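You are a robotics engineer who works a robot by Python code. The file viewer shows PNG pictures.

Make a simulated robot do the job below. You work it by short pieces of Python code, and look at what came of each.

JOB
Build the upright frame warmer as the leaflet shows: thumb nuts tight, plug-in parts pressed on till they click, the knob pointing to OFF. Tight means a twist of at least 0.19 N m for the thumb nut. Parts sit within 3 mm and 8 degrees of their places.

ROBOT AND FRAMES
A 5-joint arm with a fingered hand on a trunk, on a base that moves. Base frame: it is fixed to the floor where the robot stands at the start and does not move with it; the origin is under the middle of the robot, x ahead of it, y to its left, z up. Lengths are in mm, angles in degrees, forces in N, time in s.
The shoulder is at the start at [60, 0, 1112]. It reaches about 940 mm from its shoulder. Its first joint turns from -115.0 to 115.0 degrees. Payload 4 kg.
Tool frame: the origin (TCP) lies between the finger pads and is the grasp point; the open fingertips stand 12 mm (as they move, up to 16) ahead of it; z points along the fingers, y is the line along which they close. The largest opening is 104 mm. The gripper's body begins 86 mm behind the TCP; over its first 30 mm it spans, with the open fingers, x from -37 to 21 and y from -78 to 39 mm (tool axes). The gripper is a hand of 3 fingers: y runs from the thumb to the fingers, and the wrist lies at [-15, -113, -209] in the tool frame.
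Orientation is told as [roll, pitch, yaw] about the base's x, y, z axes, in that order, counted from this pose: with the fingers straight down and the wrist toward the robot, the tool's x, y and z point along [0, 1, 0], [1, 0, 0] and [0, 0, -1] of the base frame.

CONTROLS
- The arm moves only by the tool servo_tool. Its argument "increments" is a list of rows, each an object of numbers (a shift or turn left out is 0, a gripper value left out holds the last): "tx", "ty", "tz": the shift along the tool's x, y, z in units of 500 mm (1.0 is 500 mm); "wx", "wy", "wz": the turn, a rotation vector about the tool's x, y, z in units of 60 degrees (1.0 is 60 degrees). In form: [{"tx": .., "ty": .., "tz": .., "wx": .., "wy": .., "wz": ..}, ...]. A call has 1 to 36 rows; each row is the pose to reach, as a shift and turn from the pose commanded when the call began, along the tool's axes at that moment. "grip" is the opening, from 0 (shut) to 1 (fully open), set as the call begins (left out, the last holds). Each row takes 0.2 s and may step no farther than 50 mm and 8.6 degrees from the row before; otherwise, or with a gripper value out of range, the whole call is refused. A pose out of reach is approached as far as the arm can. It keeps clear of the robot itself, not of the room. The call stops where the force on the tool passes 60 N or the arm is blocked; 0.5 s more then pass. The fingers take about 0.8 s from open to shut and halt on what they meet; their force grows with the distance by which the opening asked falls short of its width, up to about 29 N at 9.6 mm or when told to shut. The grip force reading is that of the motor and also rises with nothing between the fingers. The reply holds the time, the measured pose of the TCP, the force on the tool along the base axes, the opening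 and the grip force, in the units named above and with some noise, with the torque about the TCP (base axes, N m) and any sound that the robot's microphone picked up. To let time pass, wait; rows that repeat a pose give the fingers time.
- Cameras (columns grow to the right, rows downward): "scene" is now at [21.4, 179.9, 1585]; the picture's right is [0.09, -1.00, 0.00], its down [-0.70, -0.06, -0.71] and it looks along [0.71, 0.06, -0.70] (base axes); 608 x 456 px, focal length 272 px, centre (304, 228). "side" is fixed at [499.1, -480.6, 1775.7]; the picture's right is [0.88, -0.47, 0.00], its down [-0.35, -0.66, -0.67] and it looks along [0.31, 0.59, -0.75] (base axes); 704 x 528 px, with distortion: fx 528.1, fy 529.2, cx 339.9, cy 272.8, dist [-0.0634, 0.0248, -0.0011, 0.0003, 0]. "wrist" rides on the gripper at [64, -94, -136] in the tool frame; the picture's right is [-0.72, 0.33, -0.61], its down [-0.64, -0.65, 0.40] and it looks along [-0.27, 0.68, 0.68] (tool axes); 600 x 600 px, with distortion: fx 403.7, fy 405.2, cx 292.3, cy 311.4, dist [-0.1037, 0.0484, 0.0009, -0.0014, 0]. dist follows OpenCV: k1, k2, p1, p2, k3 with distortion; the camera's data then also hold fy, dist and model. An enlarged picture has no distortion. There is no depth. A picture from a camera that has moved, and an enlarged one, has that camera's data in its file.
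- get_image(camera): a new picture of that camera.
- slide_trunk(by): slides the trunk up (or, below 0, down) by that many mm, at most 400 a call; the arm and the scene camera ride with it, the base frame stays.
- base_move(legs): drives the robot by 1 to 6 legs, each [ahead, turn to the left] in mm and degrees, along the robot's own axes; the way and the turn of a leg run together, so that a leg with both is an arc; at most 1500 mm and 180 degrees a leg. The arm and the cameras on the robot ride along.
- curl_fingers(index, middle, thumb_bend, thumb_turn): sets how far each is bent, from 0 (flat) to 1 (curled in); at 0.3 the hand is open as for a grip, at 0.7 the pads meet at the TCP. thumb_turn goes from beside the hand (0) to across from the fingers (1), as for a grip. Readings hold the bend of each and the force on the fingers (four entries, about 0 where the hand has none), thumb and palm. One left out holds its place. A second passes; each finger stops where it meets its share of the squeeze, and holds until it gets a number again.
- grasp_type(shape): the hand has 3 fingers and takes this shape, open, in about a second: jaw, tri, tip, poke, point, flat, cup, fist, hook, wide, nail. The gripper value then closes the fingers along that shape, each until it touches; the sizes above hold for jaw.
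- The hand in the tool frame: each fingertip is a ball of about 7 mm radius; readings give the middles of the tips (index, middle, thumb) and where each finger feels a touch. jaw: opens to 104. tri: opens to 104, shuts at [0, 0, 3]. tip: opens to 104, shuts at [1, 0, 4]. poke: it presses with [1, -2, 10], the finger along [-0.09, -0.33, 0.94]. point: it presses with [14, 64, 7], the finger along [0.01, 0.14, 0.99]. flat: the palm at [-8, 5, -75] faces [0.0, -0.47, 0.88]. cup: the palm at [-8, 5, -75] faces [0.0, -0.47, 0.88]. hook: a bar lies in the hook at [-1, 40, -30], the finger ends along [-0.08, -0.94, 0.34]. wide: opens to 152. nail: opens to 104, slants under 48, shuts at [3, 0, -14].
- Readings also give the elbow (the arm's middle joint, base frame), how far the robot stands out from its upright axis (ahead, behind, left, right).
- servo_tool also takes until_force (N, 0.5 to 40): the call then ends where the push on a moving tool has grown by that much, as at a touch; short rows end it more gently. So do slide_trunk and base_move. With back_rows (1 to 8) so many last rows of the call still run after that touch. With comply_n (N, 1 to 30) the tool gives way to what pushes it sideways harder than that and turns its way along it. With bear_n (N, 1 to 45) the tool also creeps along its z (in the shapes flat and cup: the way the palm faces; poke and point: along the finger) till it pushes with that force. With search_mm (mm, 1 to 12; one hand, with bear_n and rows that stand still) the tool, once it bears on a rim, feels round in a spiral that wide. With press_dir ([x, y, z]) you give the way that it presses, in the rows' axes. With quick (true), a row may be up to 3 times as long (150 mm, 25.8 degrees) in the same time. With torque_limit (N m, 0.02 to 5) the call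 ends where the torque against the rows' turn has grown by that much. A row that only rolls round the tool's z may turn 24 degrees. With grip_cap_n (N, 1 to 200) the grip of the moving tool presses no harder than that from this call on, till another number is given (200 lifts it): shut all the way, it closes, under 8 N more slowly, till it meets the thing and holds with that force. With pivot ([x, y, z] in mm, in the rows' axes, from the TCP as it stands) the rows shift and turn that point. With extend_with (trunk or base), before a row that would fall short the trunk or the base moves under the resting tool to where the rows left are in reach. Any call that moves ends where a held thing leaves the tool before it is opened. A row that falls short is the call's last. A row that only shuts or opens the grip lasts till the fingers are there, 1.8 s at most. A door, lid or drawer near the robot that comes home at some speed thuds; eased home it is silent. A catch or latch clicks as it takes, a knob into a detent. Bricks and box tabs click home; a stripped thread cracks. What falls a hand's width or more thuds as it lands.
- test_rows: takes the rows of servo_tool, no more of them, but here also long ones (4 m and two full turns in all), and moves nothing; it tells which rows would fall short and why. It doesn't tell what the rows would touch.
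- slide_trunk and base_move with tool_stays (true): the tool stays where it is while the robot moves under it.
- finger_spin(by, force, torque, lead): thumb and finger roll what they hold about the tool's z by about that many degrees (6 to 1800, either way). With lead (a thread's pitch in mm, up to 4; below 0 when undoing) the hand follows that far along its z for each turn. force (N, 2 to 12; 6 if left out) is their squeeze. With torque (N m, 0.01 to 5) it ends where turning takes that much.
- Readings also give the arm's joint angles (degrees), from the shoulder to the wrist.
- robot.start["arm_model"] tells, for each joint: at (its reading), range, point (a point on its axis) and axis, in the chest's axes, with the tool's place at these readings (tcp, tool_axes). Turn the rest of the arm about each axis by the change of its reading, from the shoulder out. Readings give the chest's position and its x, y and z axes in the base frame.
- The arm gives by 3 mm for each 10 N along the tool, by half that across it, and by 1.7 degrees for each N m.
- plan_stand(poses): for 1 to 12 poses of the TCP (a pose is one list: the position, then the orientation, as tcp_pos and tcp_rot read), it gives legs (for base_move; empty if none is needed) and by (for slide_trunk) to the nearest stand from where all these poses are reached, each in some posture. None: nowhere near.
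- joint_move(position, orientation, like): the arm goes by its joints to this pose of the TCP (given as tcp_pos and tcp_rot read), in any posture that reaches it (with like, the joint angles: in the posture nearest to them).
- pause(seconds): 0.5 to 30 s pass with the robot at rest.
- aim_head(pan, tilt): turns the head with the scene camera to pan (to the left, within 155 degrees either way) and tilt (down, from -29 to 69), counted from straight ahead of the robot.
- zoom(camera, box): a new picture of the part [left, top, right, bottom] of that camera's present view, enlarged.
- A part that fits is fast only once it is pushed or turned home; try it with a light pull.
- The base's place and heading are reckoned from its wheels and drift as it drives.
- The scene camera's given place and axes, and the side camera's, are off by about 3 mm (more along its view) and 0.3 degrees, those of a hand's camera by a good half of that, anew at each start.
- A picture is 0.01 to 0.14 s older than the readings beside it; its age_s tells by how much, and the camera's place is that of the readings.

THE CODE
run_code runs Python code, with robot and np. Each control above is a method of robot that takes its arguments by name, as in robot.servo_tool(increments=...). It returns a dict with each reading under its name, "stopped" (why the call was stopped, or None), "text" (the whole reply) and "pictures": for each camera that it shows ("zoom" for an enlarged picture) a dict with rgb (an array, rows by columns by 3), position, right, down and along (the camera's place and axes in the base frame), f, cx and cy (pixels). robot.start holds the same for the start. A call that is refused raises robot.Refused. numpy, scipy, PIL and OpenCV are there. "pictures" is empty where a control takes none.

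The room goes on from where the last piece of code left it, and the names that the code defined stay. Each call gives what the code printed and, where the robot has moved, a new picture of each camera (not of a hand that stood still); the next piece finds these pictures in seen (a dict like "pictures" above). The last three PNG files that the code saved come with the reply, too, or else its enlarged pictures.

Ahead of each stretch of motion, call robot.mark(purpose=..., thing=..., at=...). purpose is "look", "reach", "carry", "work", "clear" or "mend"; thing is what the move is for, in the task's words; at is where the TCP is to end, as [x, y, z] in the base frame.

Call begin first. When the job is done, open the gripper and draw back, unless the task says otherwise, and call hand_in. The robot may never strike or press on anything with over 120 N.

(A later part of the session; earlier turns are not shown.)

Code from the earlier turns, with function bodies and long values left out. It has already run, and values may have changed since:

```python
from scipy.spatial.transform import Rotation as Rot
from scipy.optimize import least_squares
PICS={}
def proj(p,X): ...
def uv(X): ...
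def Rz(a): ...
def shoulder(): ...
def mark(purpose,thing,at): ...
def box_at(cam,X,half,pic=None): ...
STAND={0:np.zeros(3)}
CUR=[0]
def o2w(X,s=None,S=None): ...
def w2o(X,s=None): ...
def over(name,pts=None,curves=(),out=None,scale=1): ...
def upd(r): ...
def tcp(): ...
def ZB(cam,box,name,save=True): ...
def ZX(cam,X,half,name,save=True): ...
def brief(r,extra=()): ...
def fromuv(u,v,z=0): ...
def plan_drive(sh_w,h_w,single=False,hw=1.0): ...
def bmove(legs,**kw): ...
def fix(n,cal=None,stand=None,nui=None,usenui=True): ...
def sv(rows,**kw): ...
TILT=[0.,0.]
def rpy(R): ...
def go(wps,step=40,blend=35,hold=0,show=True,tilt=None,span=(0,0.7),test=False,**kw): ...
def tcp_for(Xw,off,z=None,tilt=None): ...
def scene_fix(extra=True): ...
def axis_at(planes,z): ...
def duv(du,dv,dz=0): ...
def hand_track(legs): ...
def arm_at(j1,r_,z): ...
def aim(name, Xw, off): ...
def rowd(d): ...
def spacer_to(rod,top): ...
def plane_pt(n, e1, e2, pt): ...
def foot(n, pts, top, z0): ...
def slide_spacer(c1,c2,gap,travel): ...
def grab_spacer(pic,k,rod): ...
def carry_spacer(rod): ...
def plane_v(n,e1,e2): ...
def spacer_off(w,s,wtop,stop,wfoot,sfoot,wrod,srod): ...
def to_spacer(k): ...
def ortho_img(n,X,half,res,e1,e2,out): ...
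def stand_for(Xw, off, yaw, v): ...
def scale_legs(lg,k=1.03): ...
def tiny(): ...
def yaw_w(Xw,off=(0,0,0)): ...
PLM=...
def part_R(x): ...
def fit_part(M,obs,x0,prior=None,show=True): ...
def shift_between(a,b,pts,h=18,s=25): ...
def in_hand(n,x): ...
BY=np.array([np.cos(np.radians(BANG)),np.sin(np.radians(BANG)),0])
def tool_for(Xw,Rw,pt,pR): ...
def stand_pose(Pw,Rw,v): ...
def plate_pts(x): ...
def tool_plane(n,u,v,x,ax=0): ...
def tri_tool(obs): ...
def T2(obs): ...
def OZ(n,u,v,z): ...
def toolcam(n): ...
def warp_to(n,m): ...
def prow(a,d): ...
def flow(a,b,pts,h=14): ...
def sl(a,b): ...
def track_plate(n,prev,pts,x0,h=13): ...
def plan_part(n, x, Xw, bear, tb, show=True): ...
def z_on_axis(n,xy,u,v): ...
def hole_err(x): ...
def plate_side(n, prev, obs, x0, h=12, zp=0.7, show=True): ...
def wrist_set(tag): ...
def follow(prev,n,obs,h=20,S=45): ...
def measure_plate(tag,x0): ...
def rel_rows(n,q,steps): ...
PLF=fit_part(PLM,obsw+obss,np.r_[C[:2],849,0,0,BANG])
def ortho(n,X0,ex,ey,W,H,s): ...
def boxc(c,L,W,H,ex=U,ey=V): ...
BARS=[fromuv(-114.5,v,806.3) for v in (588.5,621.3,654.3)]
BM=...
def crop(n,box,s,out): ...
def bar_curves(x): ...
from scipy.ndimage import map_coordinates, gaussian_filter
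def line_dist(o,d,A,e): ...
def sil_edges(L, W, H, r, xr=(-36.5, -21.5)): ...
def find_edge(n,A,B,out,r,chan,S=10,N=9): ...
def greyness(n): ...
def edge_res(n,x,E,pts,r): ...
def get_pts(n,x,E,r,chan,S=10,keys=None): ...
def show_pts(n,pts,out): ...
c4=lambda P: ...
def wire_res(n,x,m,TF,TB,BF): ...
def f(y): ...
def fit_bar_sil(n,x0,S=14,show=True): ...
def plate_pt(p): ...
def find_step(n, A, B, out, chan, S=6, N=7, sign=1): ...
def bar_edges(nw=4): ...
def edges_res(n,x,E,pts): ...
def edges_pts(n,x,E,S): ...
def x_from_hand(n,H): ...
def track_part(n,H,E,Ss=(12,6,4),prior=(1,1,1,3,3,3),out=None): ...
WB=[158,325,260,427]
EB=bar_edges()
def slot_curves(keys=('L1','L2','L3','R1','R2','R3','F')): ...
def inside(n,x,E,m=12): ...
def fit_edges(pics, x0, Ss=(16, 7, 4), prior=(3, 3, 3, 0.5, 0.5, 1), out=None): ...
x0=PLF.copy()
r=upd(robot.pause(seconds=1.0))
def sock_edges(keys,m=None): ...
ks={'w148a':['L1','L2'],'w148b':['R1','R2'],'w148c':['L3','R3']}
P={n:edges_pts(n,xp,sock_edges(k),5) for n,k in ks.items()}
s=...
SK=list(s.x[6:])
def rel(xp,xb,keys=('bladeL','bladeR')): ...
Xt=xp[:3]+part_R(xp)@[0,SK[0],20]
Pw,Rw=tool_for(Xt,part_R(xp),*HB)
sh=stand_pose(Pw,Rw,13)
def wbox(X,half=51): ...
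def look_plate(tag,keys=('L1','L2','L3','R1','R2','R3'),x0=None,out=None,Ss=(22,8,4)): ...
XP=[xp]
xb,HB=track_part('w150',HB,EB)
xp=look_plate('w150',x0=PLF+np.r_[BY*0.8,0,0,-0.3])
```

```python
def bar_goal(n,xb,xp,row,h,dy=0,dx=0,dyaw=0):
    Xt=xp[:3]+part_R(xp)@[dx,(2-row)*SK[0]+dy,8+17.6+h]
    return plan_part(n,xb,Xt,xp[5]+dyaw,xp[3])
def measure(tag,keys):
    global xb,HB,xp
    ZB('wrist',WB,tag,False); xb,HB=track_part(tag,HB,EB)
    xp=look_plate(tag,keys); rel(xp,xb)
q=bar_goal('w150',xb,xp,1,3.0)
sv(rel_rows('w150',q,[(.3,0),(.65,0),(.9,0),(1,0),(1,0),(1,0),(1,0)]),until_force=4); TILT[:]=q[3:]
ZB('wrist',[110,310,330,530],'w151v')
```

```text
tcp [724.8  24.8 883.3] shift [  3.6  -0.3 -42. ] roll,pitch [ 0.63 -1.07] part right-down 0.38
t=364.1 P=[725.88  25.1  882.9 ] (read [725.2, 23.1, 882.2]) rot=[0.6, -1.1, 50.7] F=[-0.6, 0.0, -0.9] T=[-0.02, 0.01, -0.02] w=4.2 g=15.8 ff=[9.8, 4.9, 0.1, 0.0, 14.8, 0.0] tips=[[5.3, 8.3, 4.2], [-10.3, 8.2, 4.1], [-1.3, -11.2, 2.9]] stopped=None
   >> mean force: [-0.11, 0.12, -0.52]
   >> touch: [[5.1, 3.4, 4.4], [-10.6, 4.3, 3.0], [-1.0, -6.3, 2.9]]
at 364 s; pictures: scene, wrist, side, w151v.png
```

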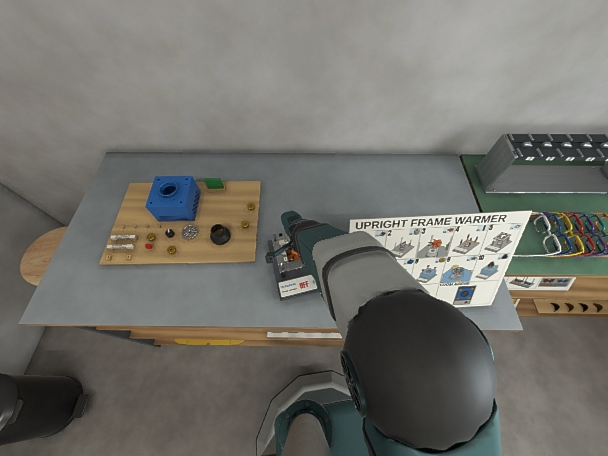

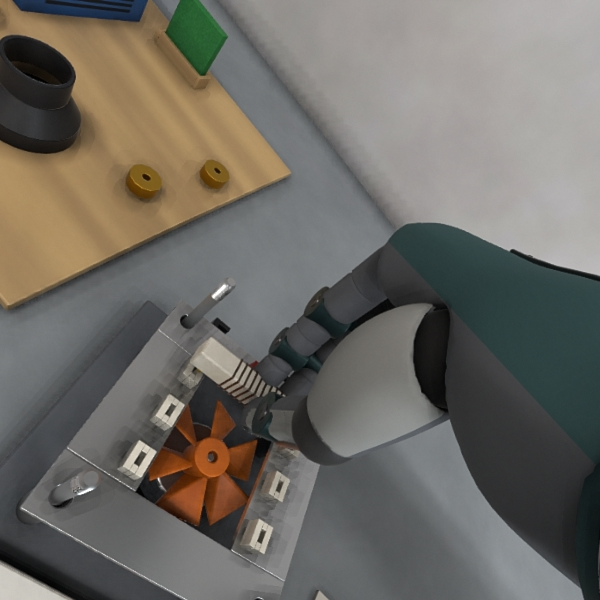

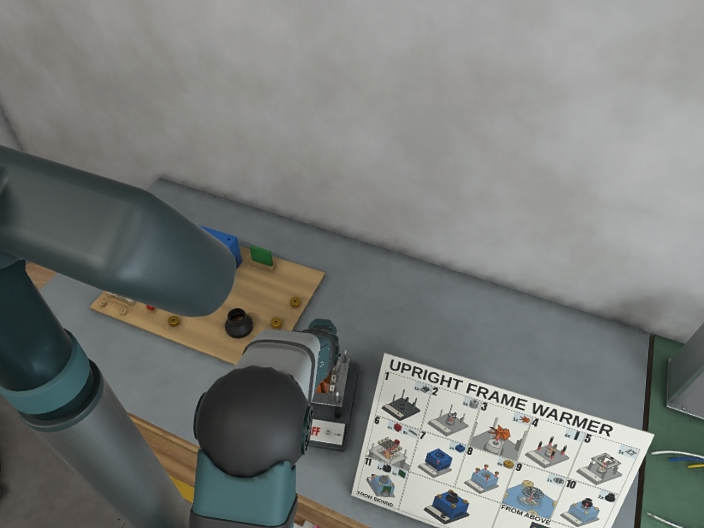

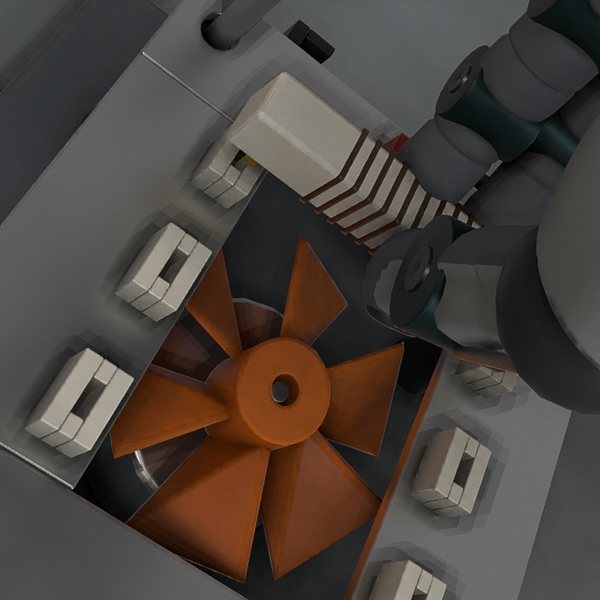

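```python
measure('w151',('L2','L3','R2','R3'))
def blade_foot(xb,xp,k='bladeL'):
    Rp,Rb=part_R(xp),part_R(xb); c=np.array(BM[k],float); pts=np.array([xb[:3]+Rb@(c+[a,b*2.5,0]) for a,b in ((-1,-1),(1,-1),(1,1),(-1,1),(-1,-1))])
    l=(pts-xp[:3])@Rp; l[:,2]=8; return [pts, xp[:3]+l@Rp.T]
over('w151',curves=blade_foot(xb,xp),out='a',scale=2)
```

```text
in hand [-2.14 -0.56  4.37] back-up,right-down,yaw [-1.27 -0.11  0.28] med res 0.007 n 92
fit uv [430.24 576.62 850.3 ] [ 0.12 -0.09 52.82] med res 0.006 n 180
in plate frame: back-up,right-down,yaw [-0.14  0.59  0.1 ] {'bladeL': [-30.6, 23.09, 10.87], 'bladeR': [31.4, 23.19, 10.24]}
at 364 s; pictures: a.png
```

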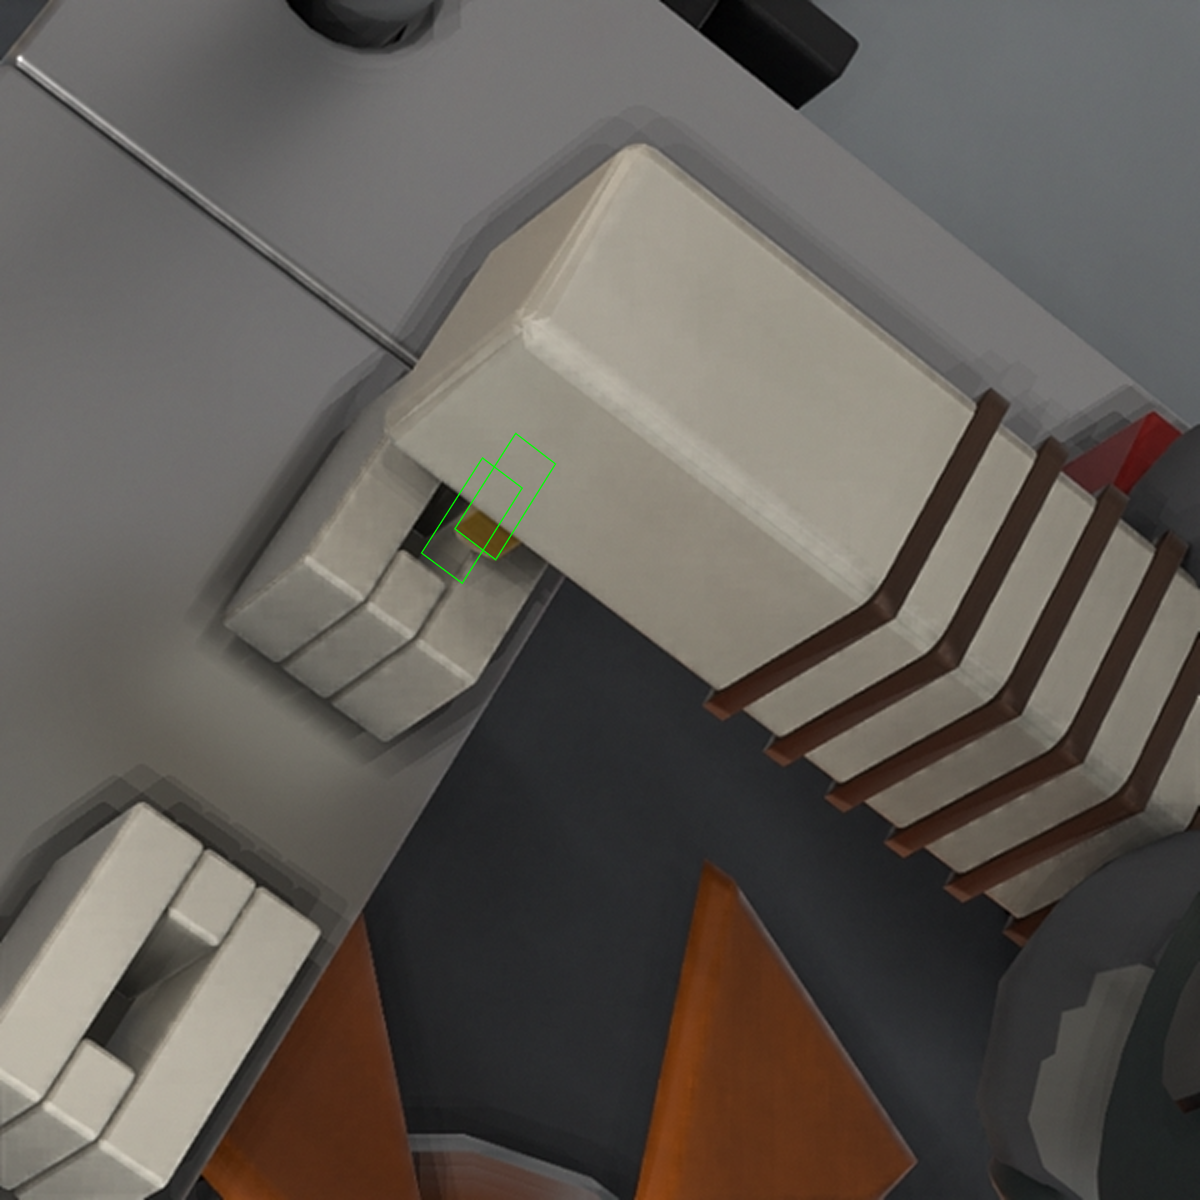

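```python
def shift_rows(n,xp,d,steps):
    # d: shift in plate axes; steps: (fraction of lateral shift, fraction of vertical shift)
    dw=Rz(STAND[CUR[0]][2]).T@part_R(xp)@np.array([d[0],d[1],0.]); return [rowd(dw*a+[0,0,d[2]*b]) for a,b in steps]
mark('work','heater bar',tcp()-[0,0,8.5])
sv(shift_rows('w151',xp,[-0.45,-0.12,-5.5],[(1,.1),(1,.25),(1,.4),(1,.55),(1,.7),(1,.85),(1,1),(1,1)]),until_force=3)
measure('w152',('L2','L3','R2','R3')); over('w152',curves=blade_foot(xb,xp),out='a',scale=2)
```

```text
t=365.9 P=[725.21  24.02 878.68] (read [725.5, 24.1, 878.8]) rot=[0.6, -1.2, 50.7] F=[-0.1, -0.6, -0.7] T=[0.01, 0.01, -0.01] w=4.3 g=15.2 ff=[9.9, 4.9, 0.0, 0.0, 14.5, 0.1] tips=[[5.3, 8.3, 4.2], [-11.2, 8.7, 2.5], [0.1, -10.6, 2.7]] stopped=None
   >> touch: [[5.3, 3.9, 3.9], [-11.1, 4.7, 3.3], [0.2, -6.1, 3.1]]
in hand [-2.01 -0.59  4.36] back-up,right-down,yaw [-1.12 -0.44 -0.18] med res 0.008 n 92
fit uv [430.93 575.21 850.52] [-0.11  0.01 52.66] med res 0.006 n 180
in plate frame: back-up,right-down,yaw [ 0.09  0.23 -0.31] {'bladeL': [-30.91, 23.5, 6.34], 'bladeR': [31.09, 23.17, 6.09]}
at 366 s; pictures: scene, wrist, side, a.png
```

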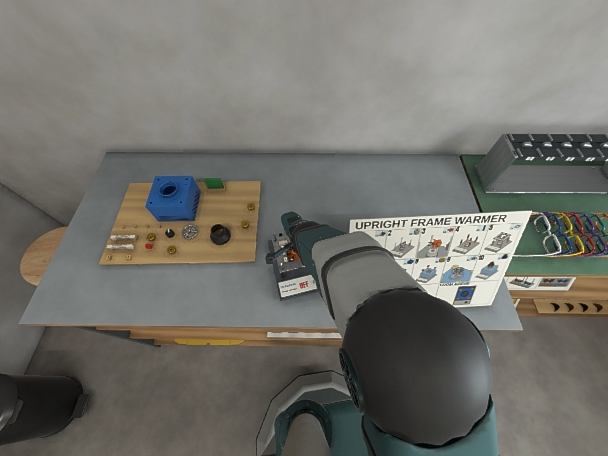

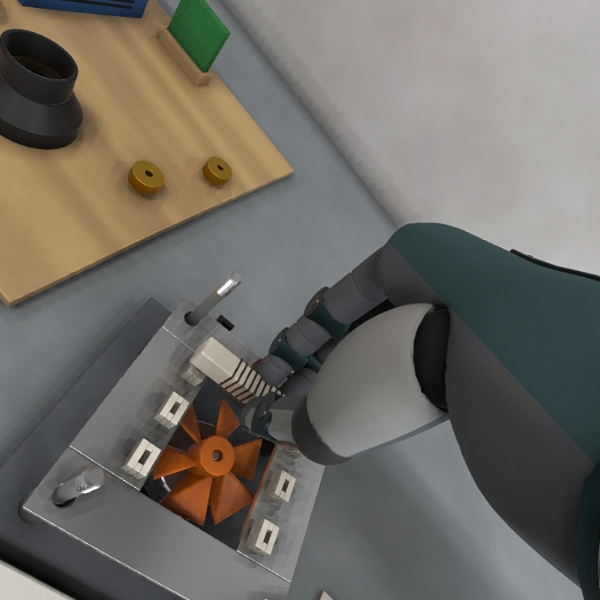

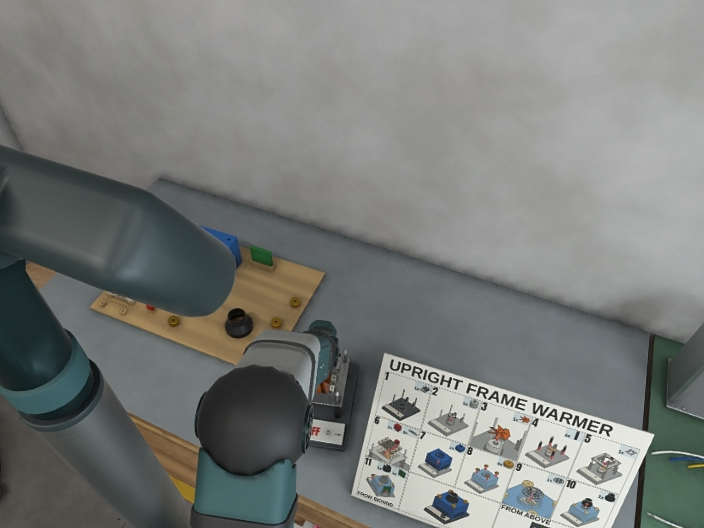

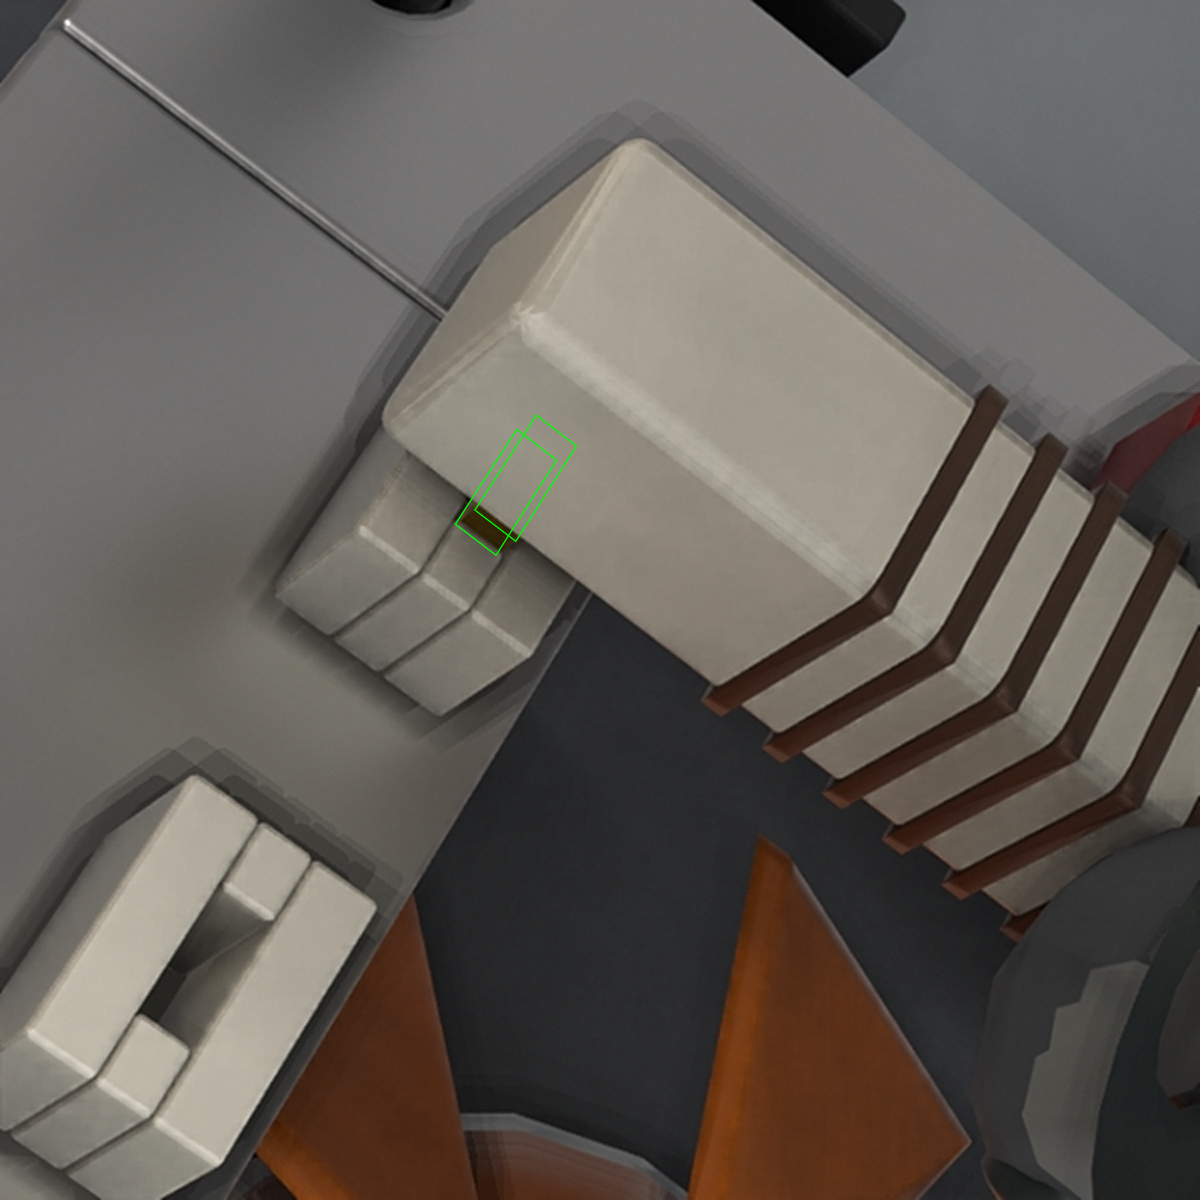

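```python
sv([rowd(np.array([0,0,-d])) for d in (1,2,3,4,5,6,7,7.5)],until_force=11)
measure('w153',('L2','L3','R2','R3')); over('w153',curves=blade_foot(xb,xp),out='a',scale=1)
```

```text
t=367.7 P=[726.5   24.91 874.99] (read [724.0, 24.6, 874.7]) rot=[0.7, -1.2, 50.7] F=[-0.9, -0.1, 6.9] T=[0.0, -0.01, -0.04] w=4.5 g=15.0 ff=[10.6, 5.0, 0.0, 0.0, 16.4, 0.1] tips=[[4.8, 7.4, 4.0], [-11.2, 8.7, 2.5], [0.1, -10.6, 2.7]] stopped=None
   >> touch: [[5.3, 4.3, 4.3], [-10.6, 4.0, 3.5], [0.6, -6.7, 2.5]]
   >> heard: snap
in hand [-1.91 -0.72  3.69] back-up,right-down,yaw [-1.3  -0.57 -0.27] med res 0.008 n 92
fit uv [431.86 573.76 851.8 ] [ 0.   -0.1  52.62] med res 0.014 n 123
in plate frame: back-up,right-down,yaw [ 0.05  0.05 -0.23] {'bladeL': [-31.03, 26.5, 1.89], 'bladeR': [30.97, 26.26, 1.83]}
at 368 s; pictures: scene, wrist, side, a.png
```

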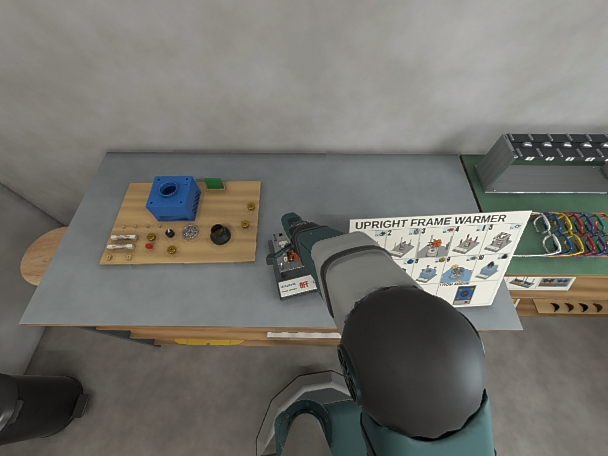

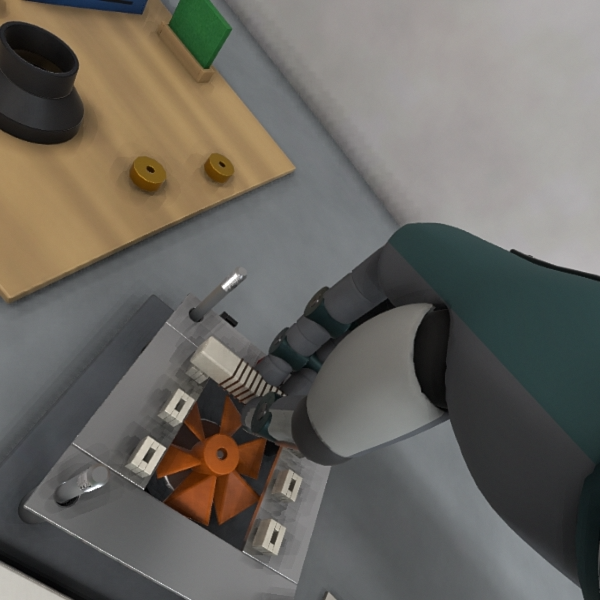

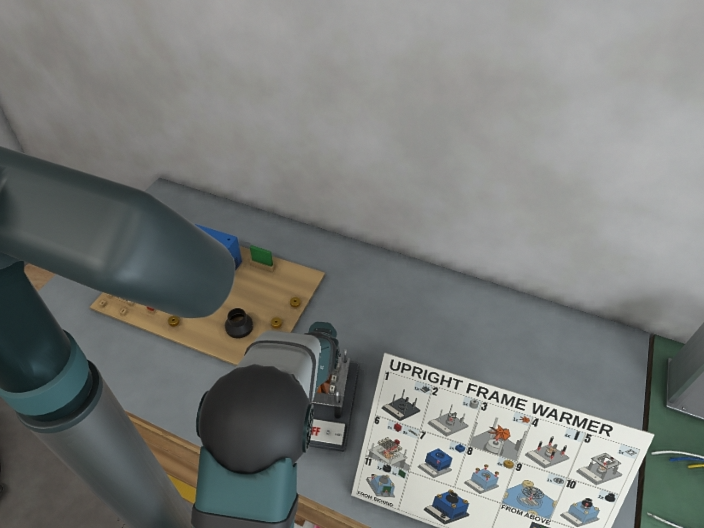

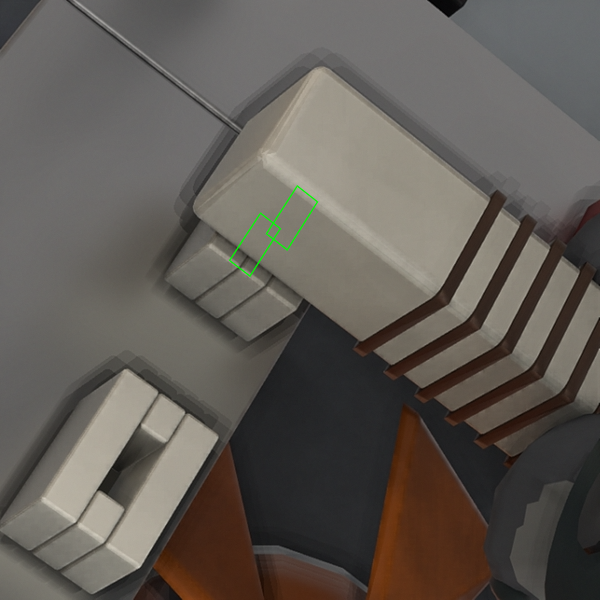

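```python
sv([rowd(np.array([0,0,d])) for d in (1.5,3,4.2,4.2,4.2)])
ZB('wrist',WB,'w154')
```

```text
t=368.8 P=[726.25  23.37 874.07] (read [725.8, 24.3, 874.0]) rot=[0.7, -1.2, 50.5] F=[-0.7, -0.6, -1.0] T=[0.0, -0.01, -0.02] w=4.4 g=15.0 ff=[10.4, 4.6, 0.1, 0.1, 14.9, 0.1] tips=[[4.8, 8.7, 4.1], [-11.2, 8.7, 2.5], [0.1, -10.6, 2.7]] stopped=None
   >> mean force: [-0.35, 0.34, -0.73]
   >> touch: [[4.7, 4.2, 3.7], [-11.6, 3.6, 3.0], [-0.2, -5.7, 2.8]]
at 369 s; pictures: scene, wrist, side, w154.png
```

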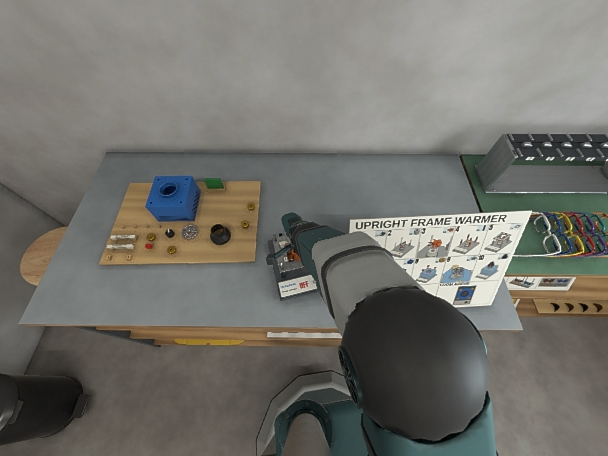

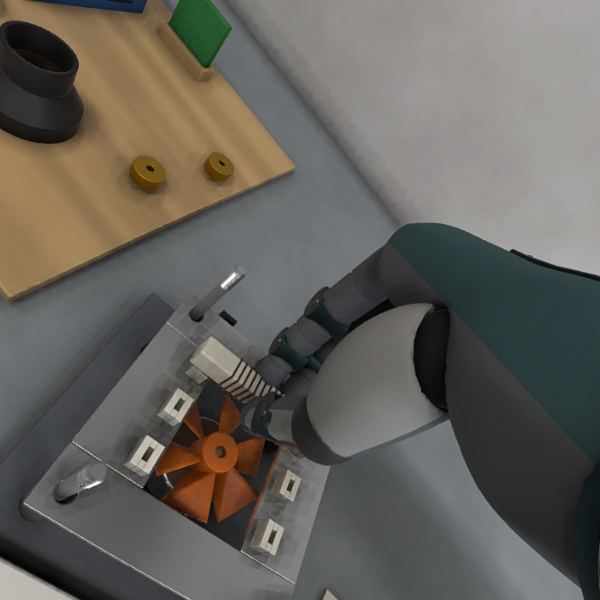

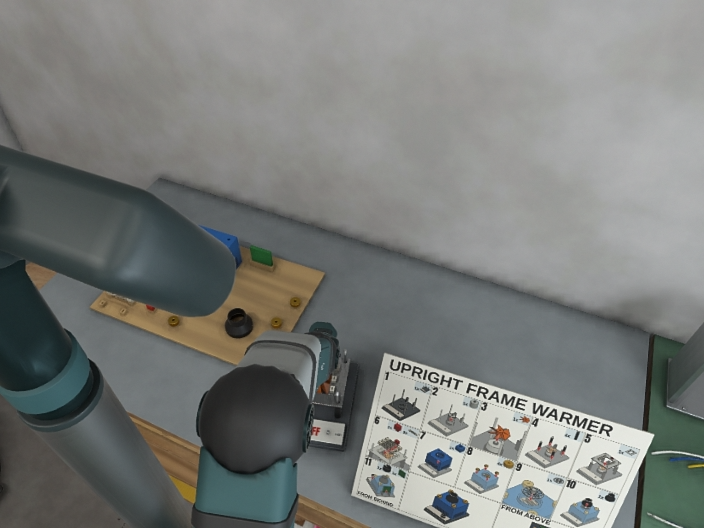

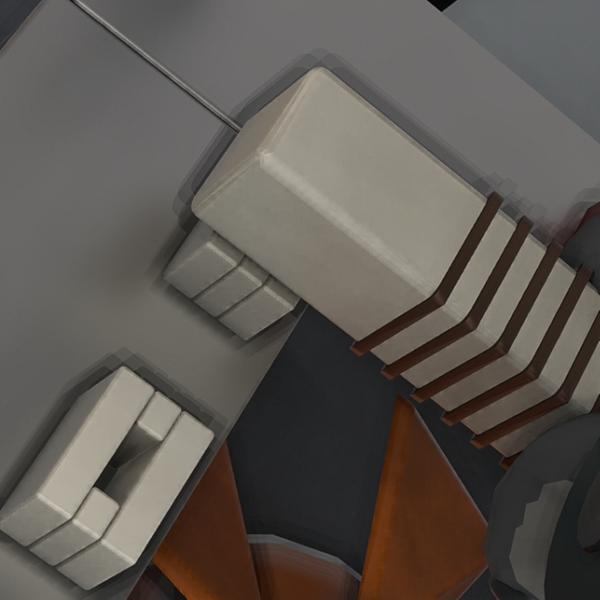

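```python
def look_plate(tag,keys=('L1','L2','L3','R1','R2','R3'),x0=None,out=None):
    x0=XP[0] if x0 is None else x0; pics={}
    for k in keys:
        X=x0[:3]+part_R(x0)@np.array(PLM[k],float); n=f'{tag}{k}'; ZB('wrist',wbox(X),n,False); pics[n]=sock_edges([k])
    # coarse search for the start with the least edge residual
    best=None; R=part_R(x0); ims={n:gaussian_filter(PICS[n]['rgb'].astype(float).mean(2),2.0) for n in pics}
    S=[]
    for n,E in pics.items():
        for k,(A,B,o_,r) in E.items():
            o2=np.array([o_[0],o_[1],0.]); 
            for t in (.2,.8): X=np.array(A,float)*(1-t)+np.array(B,float)*t+[0,0,r]+o2*r; S.append((n,X-o2*.45,X+o2*.45))
    qs={n:fix(n) for n in pics}
    g=np.array([(dx,dy) for dx in np.arange(-4,4.1,.4) for dy in np.arange(-4,4.1,.4)]); sc=np.zeros(len(g)); D=np.c_[g,np.zeros(len(g))]
    for n,a,b in S:
        pa=proj(qs[n],x0[:3]+(a+D)@R.T); pb=proj(qs[n],x0[:3]+(b+D)@R.T)
        sc+=np.clip(map_coordinates(ims[n],[pa[:,1],pa[:,0]],order=1,mode='nearest')-map_coordinates(ims[n],[pb[:,1],pb[:,0]],order=1,mode='nearest'),-20,50)
    x1=x0.copy(); x1[:3]+=R@D[sc.argmax()]
    x=fit_edges(pics,x1,Ss=(9,5,4),out=out); XP[0]=x; return x
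XP[0]=np.r_[fromuv(430.7,575.6,850.5),0,0,52.7]
measure('w154',('L2','L3','R2','R3'))
sv([rowd(np.array([0,0,d])) for d in (0.8,1.6,1.6,1.6)])
measure('w155',('L2','L3','R2','R3')); tiny()
```

```text
in hand [-1.91 -0.7   4.32] back-up,right-down,yaw [-0.95 -0.68 -0.73] med res 0.009 n 92
fit uv [431.98 575.5  850.16] [ 0.04 -0.1  51.95] med res 0.007 n 180
in plate frame: back-up,right-down,yaw [ 0.16  0.02 -0.16] {'bladeL': [-31.07, 23.53, 1.95], 'bladeR': [30.93, 23.36, 1.93]}
t=369.7 P=[725.07  22.48 875.3 ] (read [725.3, 24.0, 875.8]) rot=[0.7, -1.3, 50.5] F=[-0.9, -0.1, -2.2] T=[0.02, -0.01, -0.02] w=4.4 g=14.8 ff=[10.2, 4.6, 0.0, 0.0, 14.8, 0.0] tips=[[4.8, 8.7, 4.1], [-11.2, 8.7, 2.5], [0.1, -10.6, 2.7]] stopped=None
   >> mean force: [-0.51, 0.51, -1.63]
   >> touch: [[4.8, 4.3, 3.6], [-11.0, 4.2, 3.5], [0.3, -5.7, 2.8]]
in hand [-1.94 -0.75  4.4 ] back-up,right-down,yaw [ 0.07 -0.61 -0.57] med res 0.009 n 92
fit uv [431.97 574.38 850.83] [ 1.23 -0.04 52.06] med res 0.005 n 180
in plate frame: back-up,right-down,yaw [-0.02  0.08 -0.16] {'bladeL': [-31.1, 23.48, 1.97], 'bladeR': [30.9, 23.31, 1.88]}
at 370 s; pictures: scene, wrist, side, t.png
```

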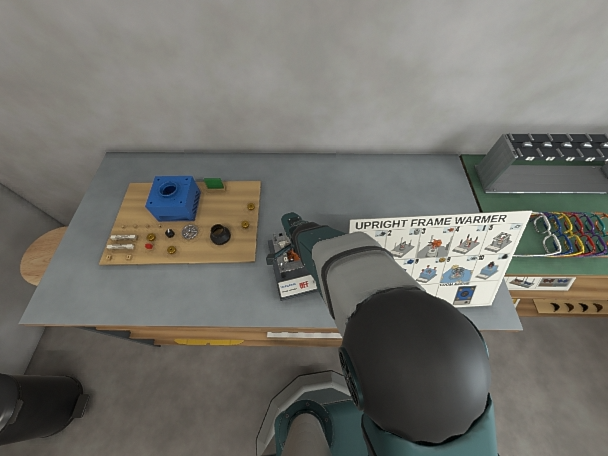

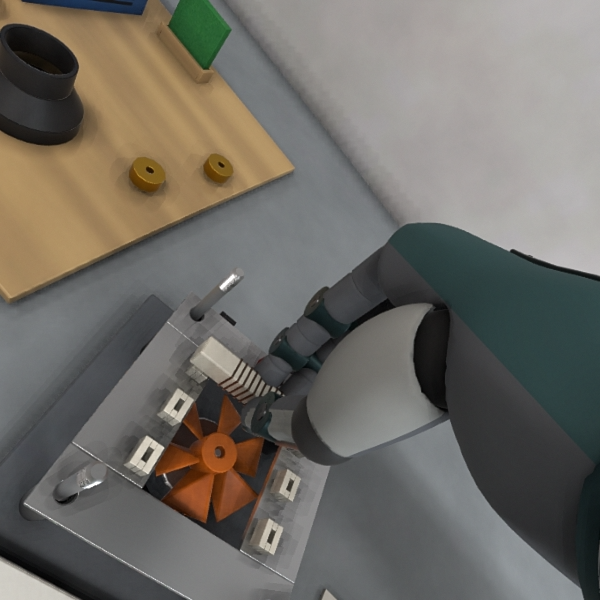

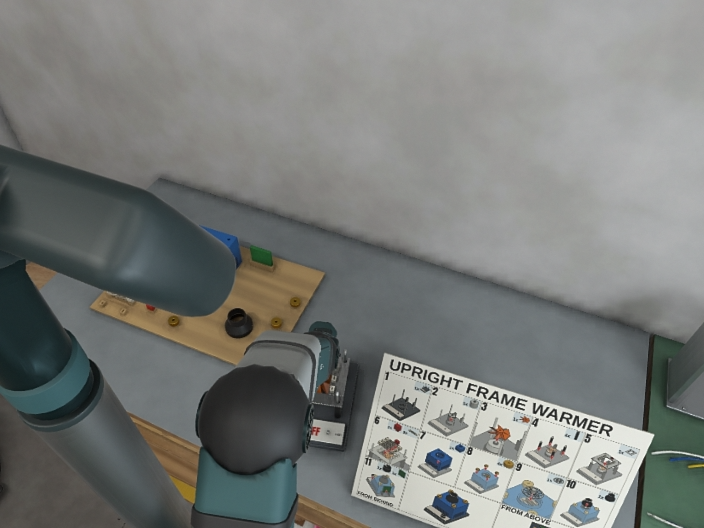

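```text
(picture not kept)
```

```python
mark('clear','heater bar',tcp()+[0,0,45])
d=[rowd(np.array([0,0,-2.0]))]
sv(d*2)
r=sv([rowd(np.zeros(3))]*1+[rowd(np.array([0,0,z])) for z in (6,22,40,47)],grip=0.2)
r=upd(robot.grasp_type(shape='nail')); brief(r)
XP[0]=np.r_[fromuv(431.5,575.5,850.5),0,0,52.2]
xp=look_plate('w156',('L2','L3','R2','R3'))
sh=stand_for(BARS[1],[1.5,-1.5,-6.7],38.7,14); print(uv(sh))
lg=plan_drive(sh,-58,single=True); print(hand_track(lg))
ZB('wrist',[90,330,330,570],'w156v')
```

```text
t=370.3 P=[725.29  23.33 874.72] (read [725.5, 24.8, 874.8]) rot=[0.7, -1.3, 50.5] F=[-0.4, 0.4, -1.2] T=[0.02, 0.02, 0.01] w=4.4 g=15.0 ff=[10.2, 4.7, 0.0, 0.0, 14.9, 0.1] tips=[[4.8, 8.7, 4.1], [-11.2, 8.7, 2.5], [0.1, -10.6, 2.7]] stopped=None
   >> touch: [[4.7, 4.4, 3.7], [-10.9, 4.6, 3.2], [0.6, -5.6, 2.6]]
t=372.6 P=[726.52  24.54 922.22] (read [726.1, 25.0, 921.4]) rot=[0.7, -1.3, 50.5] F=[0.8, 0.6, 0.0] T=[-0.02, -0.02, 0.0] w=20.4 g=0.1 ff=[0.0, 0.1, 0.0, 0.0, 0.1, 0.1] tips=[[6.4, 18.2, 4.1], [-10.7, 17.7, 4.4], [-0.2, -19.1, 3.2]] stopped=None
t=373.5 P=[726.39  24.51 921.89] (read [726.0, 24.9, 921.1]) rot=[0.7, -1.3, 50.7] F=[0.2, 0.4, -0.1] T=[-0.03, -0.02, -0.04] w=92.0 g=0.0 ff=[0.0, 0.0, 0.0, 0.1, 0.0, 0.0] tips=[[1.0, 58.0, 3.1], [-9.2, -3.5, -44.2], [0.4, -58.1, 2.6]] stopped=None
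fit uv [431.29 575.73 851.01] [-0.24  1.23 52.1 ] med res 0.016 n 128
[-97.9  14.    0. ]
legs [[-694.3, -16.64]] end heading -62.9 centre uv [-157.08   24.09] max v 24.1
[[294. 591.]
 [164. 592.]
 [ 35. 603.]
 [-94. 623.]]
at 379 s; pictures: scene, wrist, side, w156v.png
```

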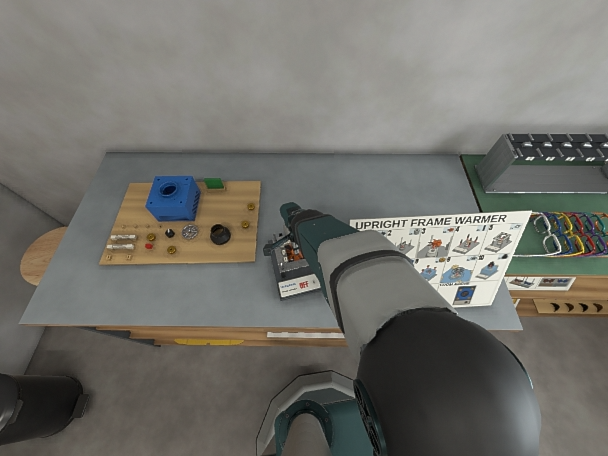

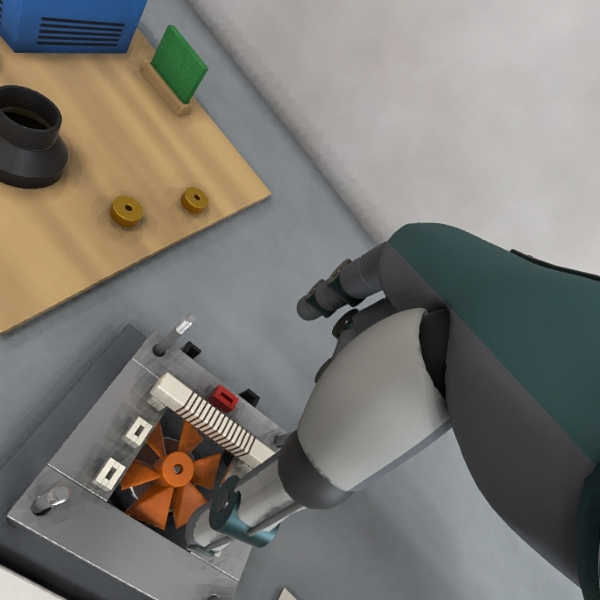

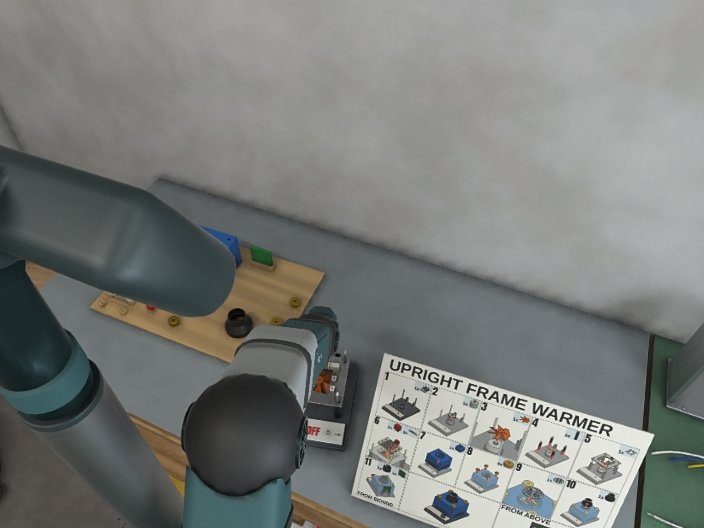

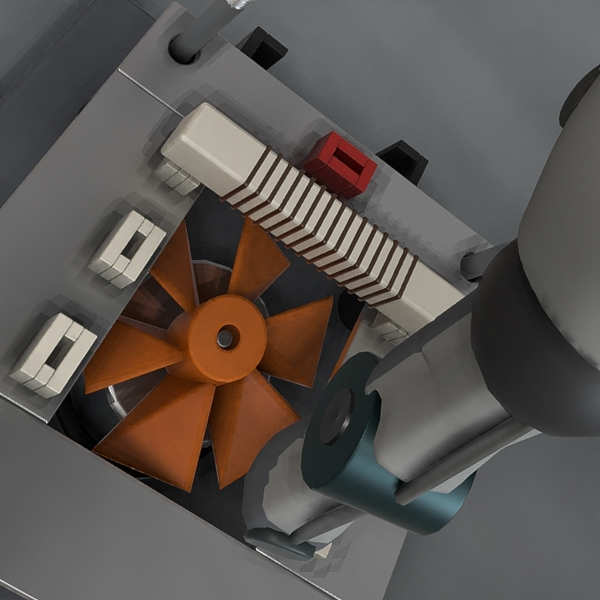

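```python
NOFF=np.array([1.5,-1.5,-6.7])
sh=stand_for(BARS[1],NOFF,38.7,5)
lg=plan_drive(sh,-58,single=True); print(hand_track(lg))
mark('reach','heater bar',w2o(BARS[1])-[0,0,7])
bmove(lg); scene_fix()
print('yaw at bar',yaw_w(BARS[1],NOFF),'hand uv',uv(o2w(tcp())))
```

```text
legs [[-693.9, -14.84]] end heading -61.1 centre uv [-157.35   13.23] max v 13.2
[[ 290.  590.]
 [ 155.  589.]
 [  21.  597.]
 [-113.  613.]]
t=382.9 P=[431.46 438.87 920.91] (read [430.6, 440.6, 921.9]) rot=[0.5, -1.1, 35.0] F=[-1.0, -0.1, -0.3] T=[0.0, 0.0, 0.0] w=91.0 g=0.1 ff=[0.0, 0.0, 0.1, 0.1, 0.0, 0.0] tips=[[-0.6, 58.5, 2.3], [-9.0, -4.3, -47.6], [-0.1, -58.8, 0.8]] stopped=None joint angles=[-97.7, 35.2, 0.0, 103.1, 0.0, 3.5, 1.1] robot x, y, heading=[-81.3, 126.6, -61.7]
   shoulder uv [ -81.31    3.73 1110.67] heading -61.92043539187655
stand [-11.49  37.58   2.61] n 17 res {'hFL': 0.5, 'hFR': 0.2, 'grille': 0.3, 'nut4': 0.3, 'hBL': 0.4, 'bBR': 0.8, 'bBL': 0.4, 'fholder': 1.4, 'nut3': 0.4, 'bFR': 0.9, 'Brez': 2.4, 'OFF': 2.3}
   shoulder uv [ -98.71    4.83 1110.67] heading -59.31
yaw at bar 37.760041857182586 hand uv [-109.76  612.36  920.91]
at 385 s; pictures: scene, wrist, side, 1017_zoom.png, 1019_zoom.png
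```

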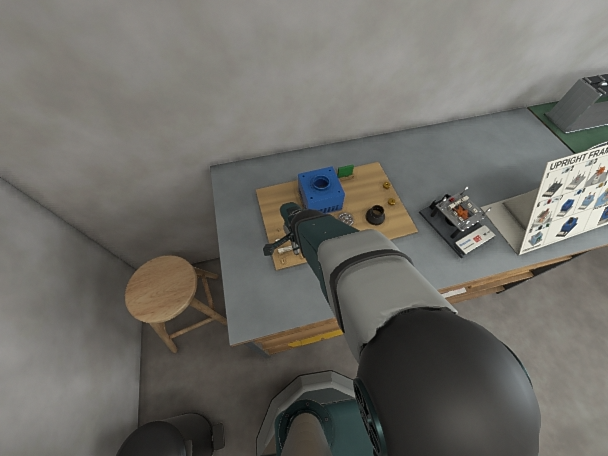

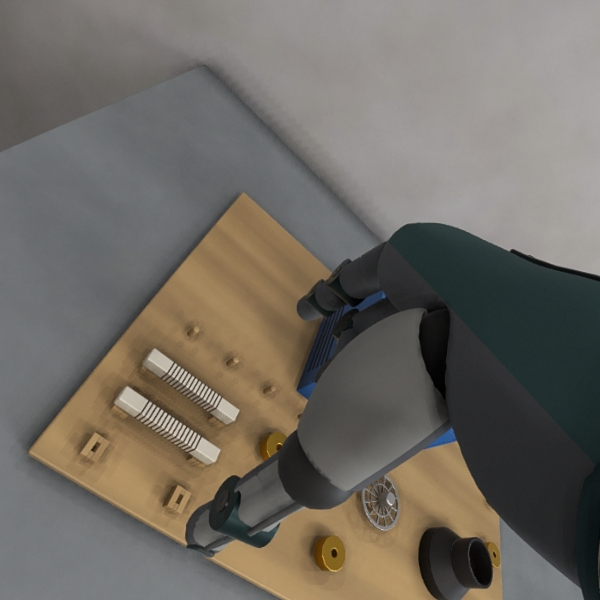

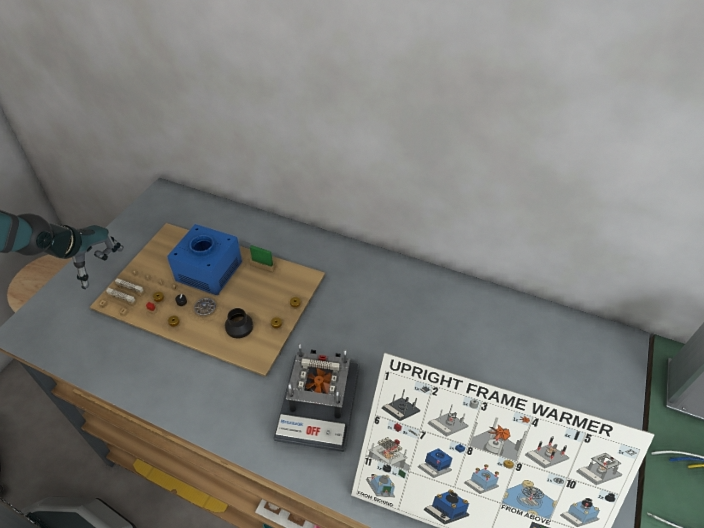

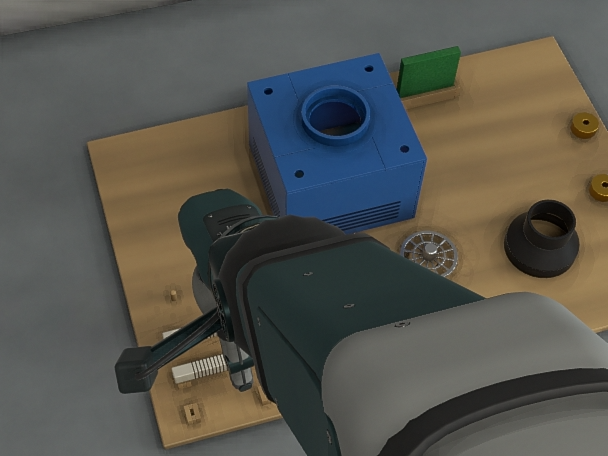

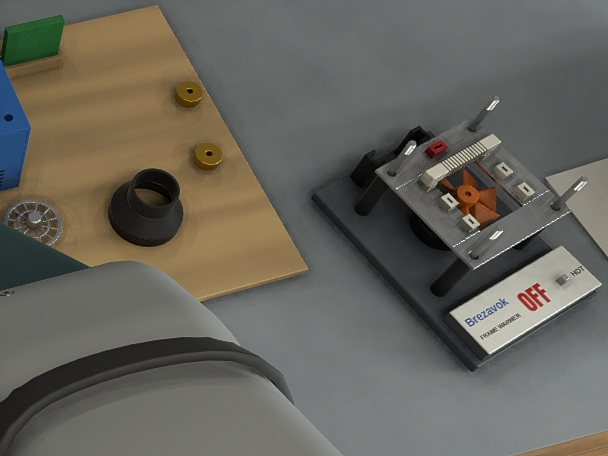

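```python
Ph=tcp_for(BARS[1]+[0,0,10],NOFF,tilt=[0,0]); print(Ph)
go([Ph+[0,0,30],Ph],step=22,blend=25,hold=2,tilt=[0,0],grip=0.1,grip_cap_n=10)
ZB('wrist',WB,'w157'); ZB('wrist',[215,335,317,437],'w157b')
x0=np.r_[BARS[1],0,0,38.7]; over('w157',curves=bar_curves(x0)[:6],out='a')
ZX('side',BARS[1],58.7,'s157')
```

```text
[437.99 447.64 809.6 ]
t=389.6 P=[436.67 449.04 811.09] (read [437.1, 449.1, 812.2]) rot=[0.3, -0.1, 35.9] F=[0.2, -0.2, 0.0] T=[0.0, -0.03, -0.03] w=10.9 g=0.1 ff=[0.0, 0.0, 0.0, 0.0, 0.0, 0.0] tips=[[2.9, 12.5, -13.6], [-9.0, -4.3, -47.6], [2.3, -13.8, -15.2]] stopped=None
   >> mean force: [0.24, 0.05, 0.02]
   err [-1.32  1.4   1.49]
at 390 s; pictures: scene, wrist, side, w157b.png, a.png, s157.png
```

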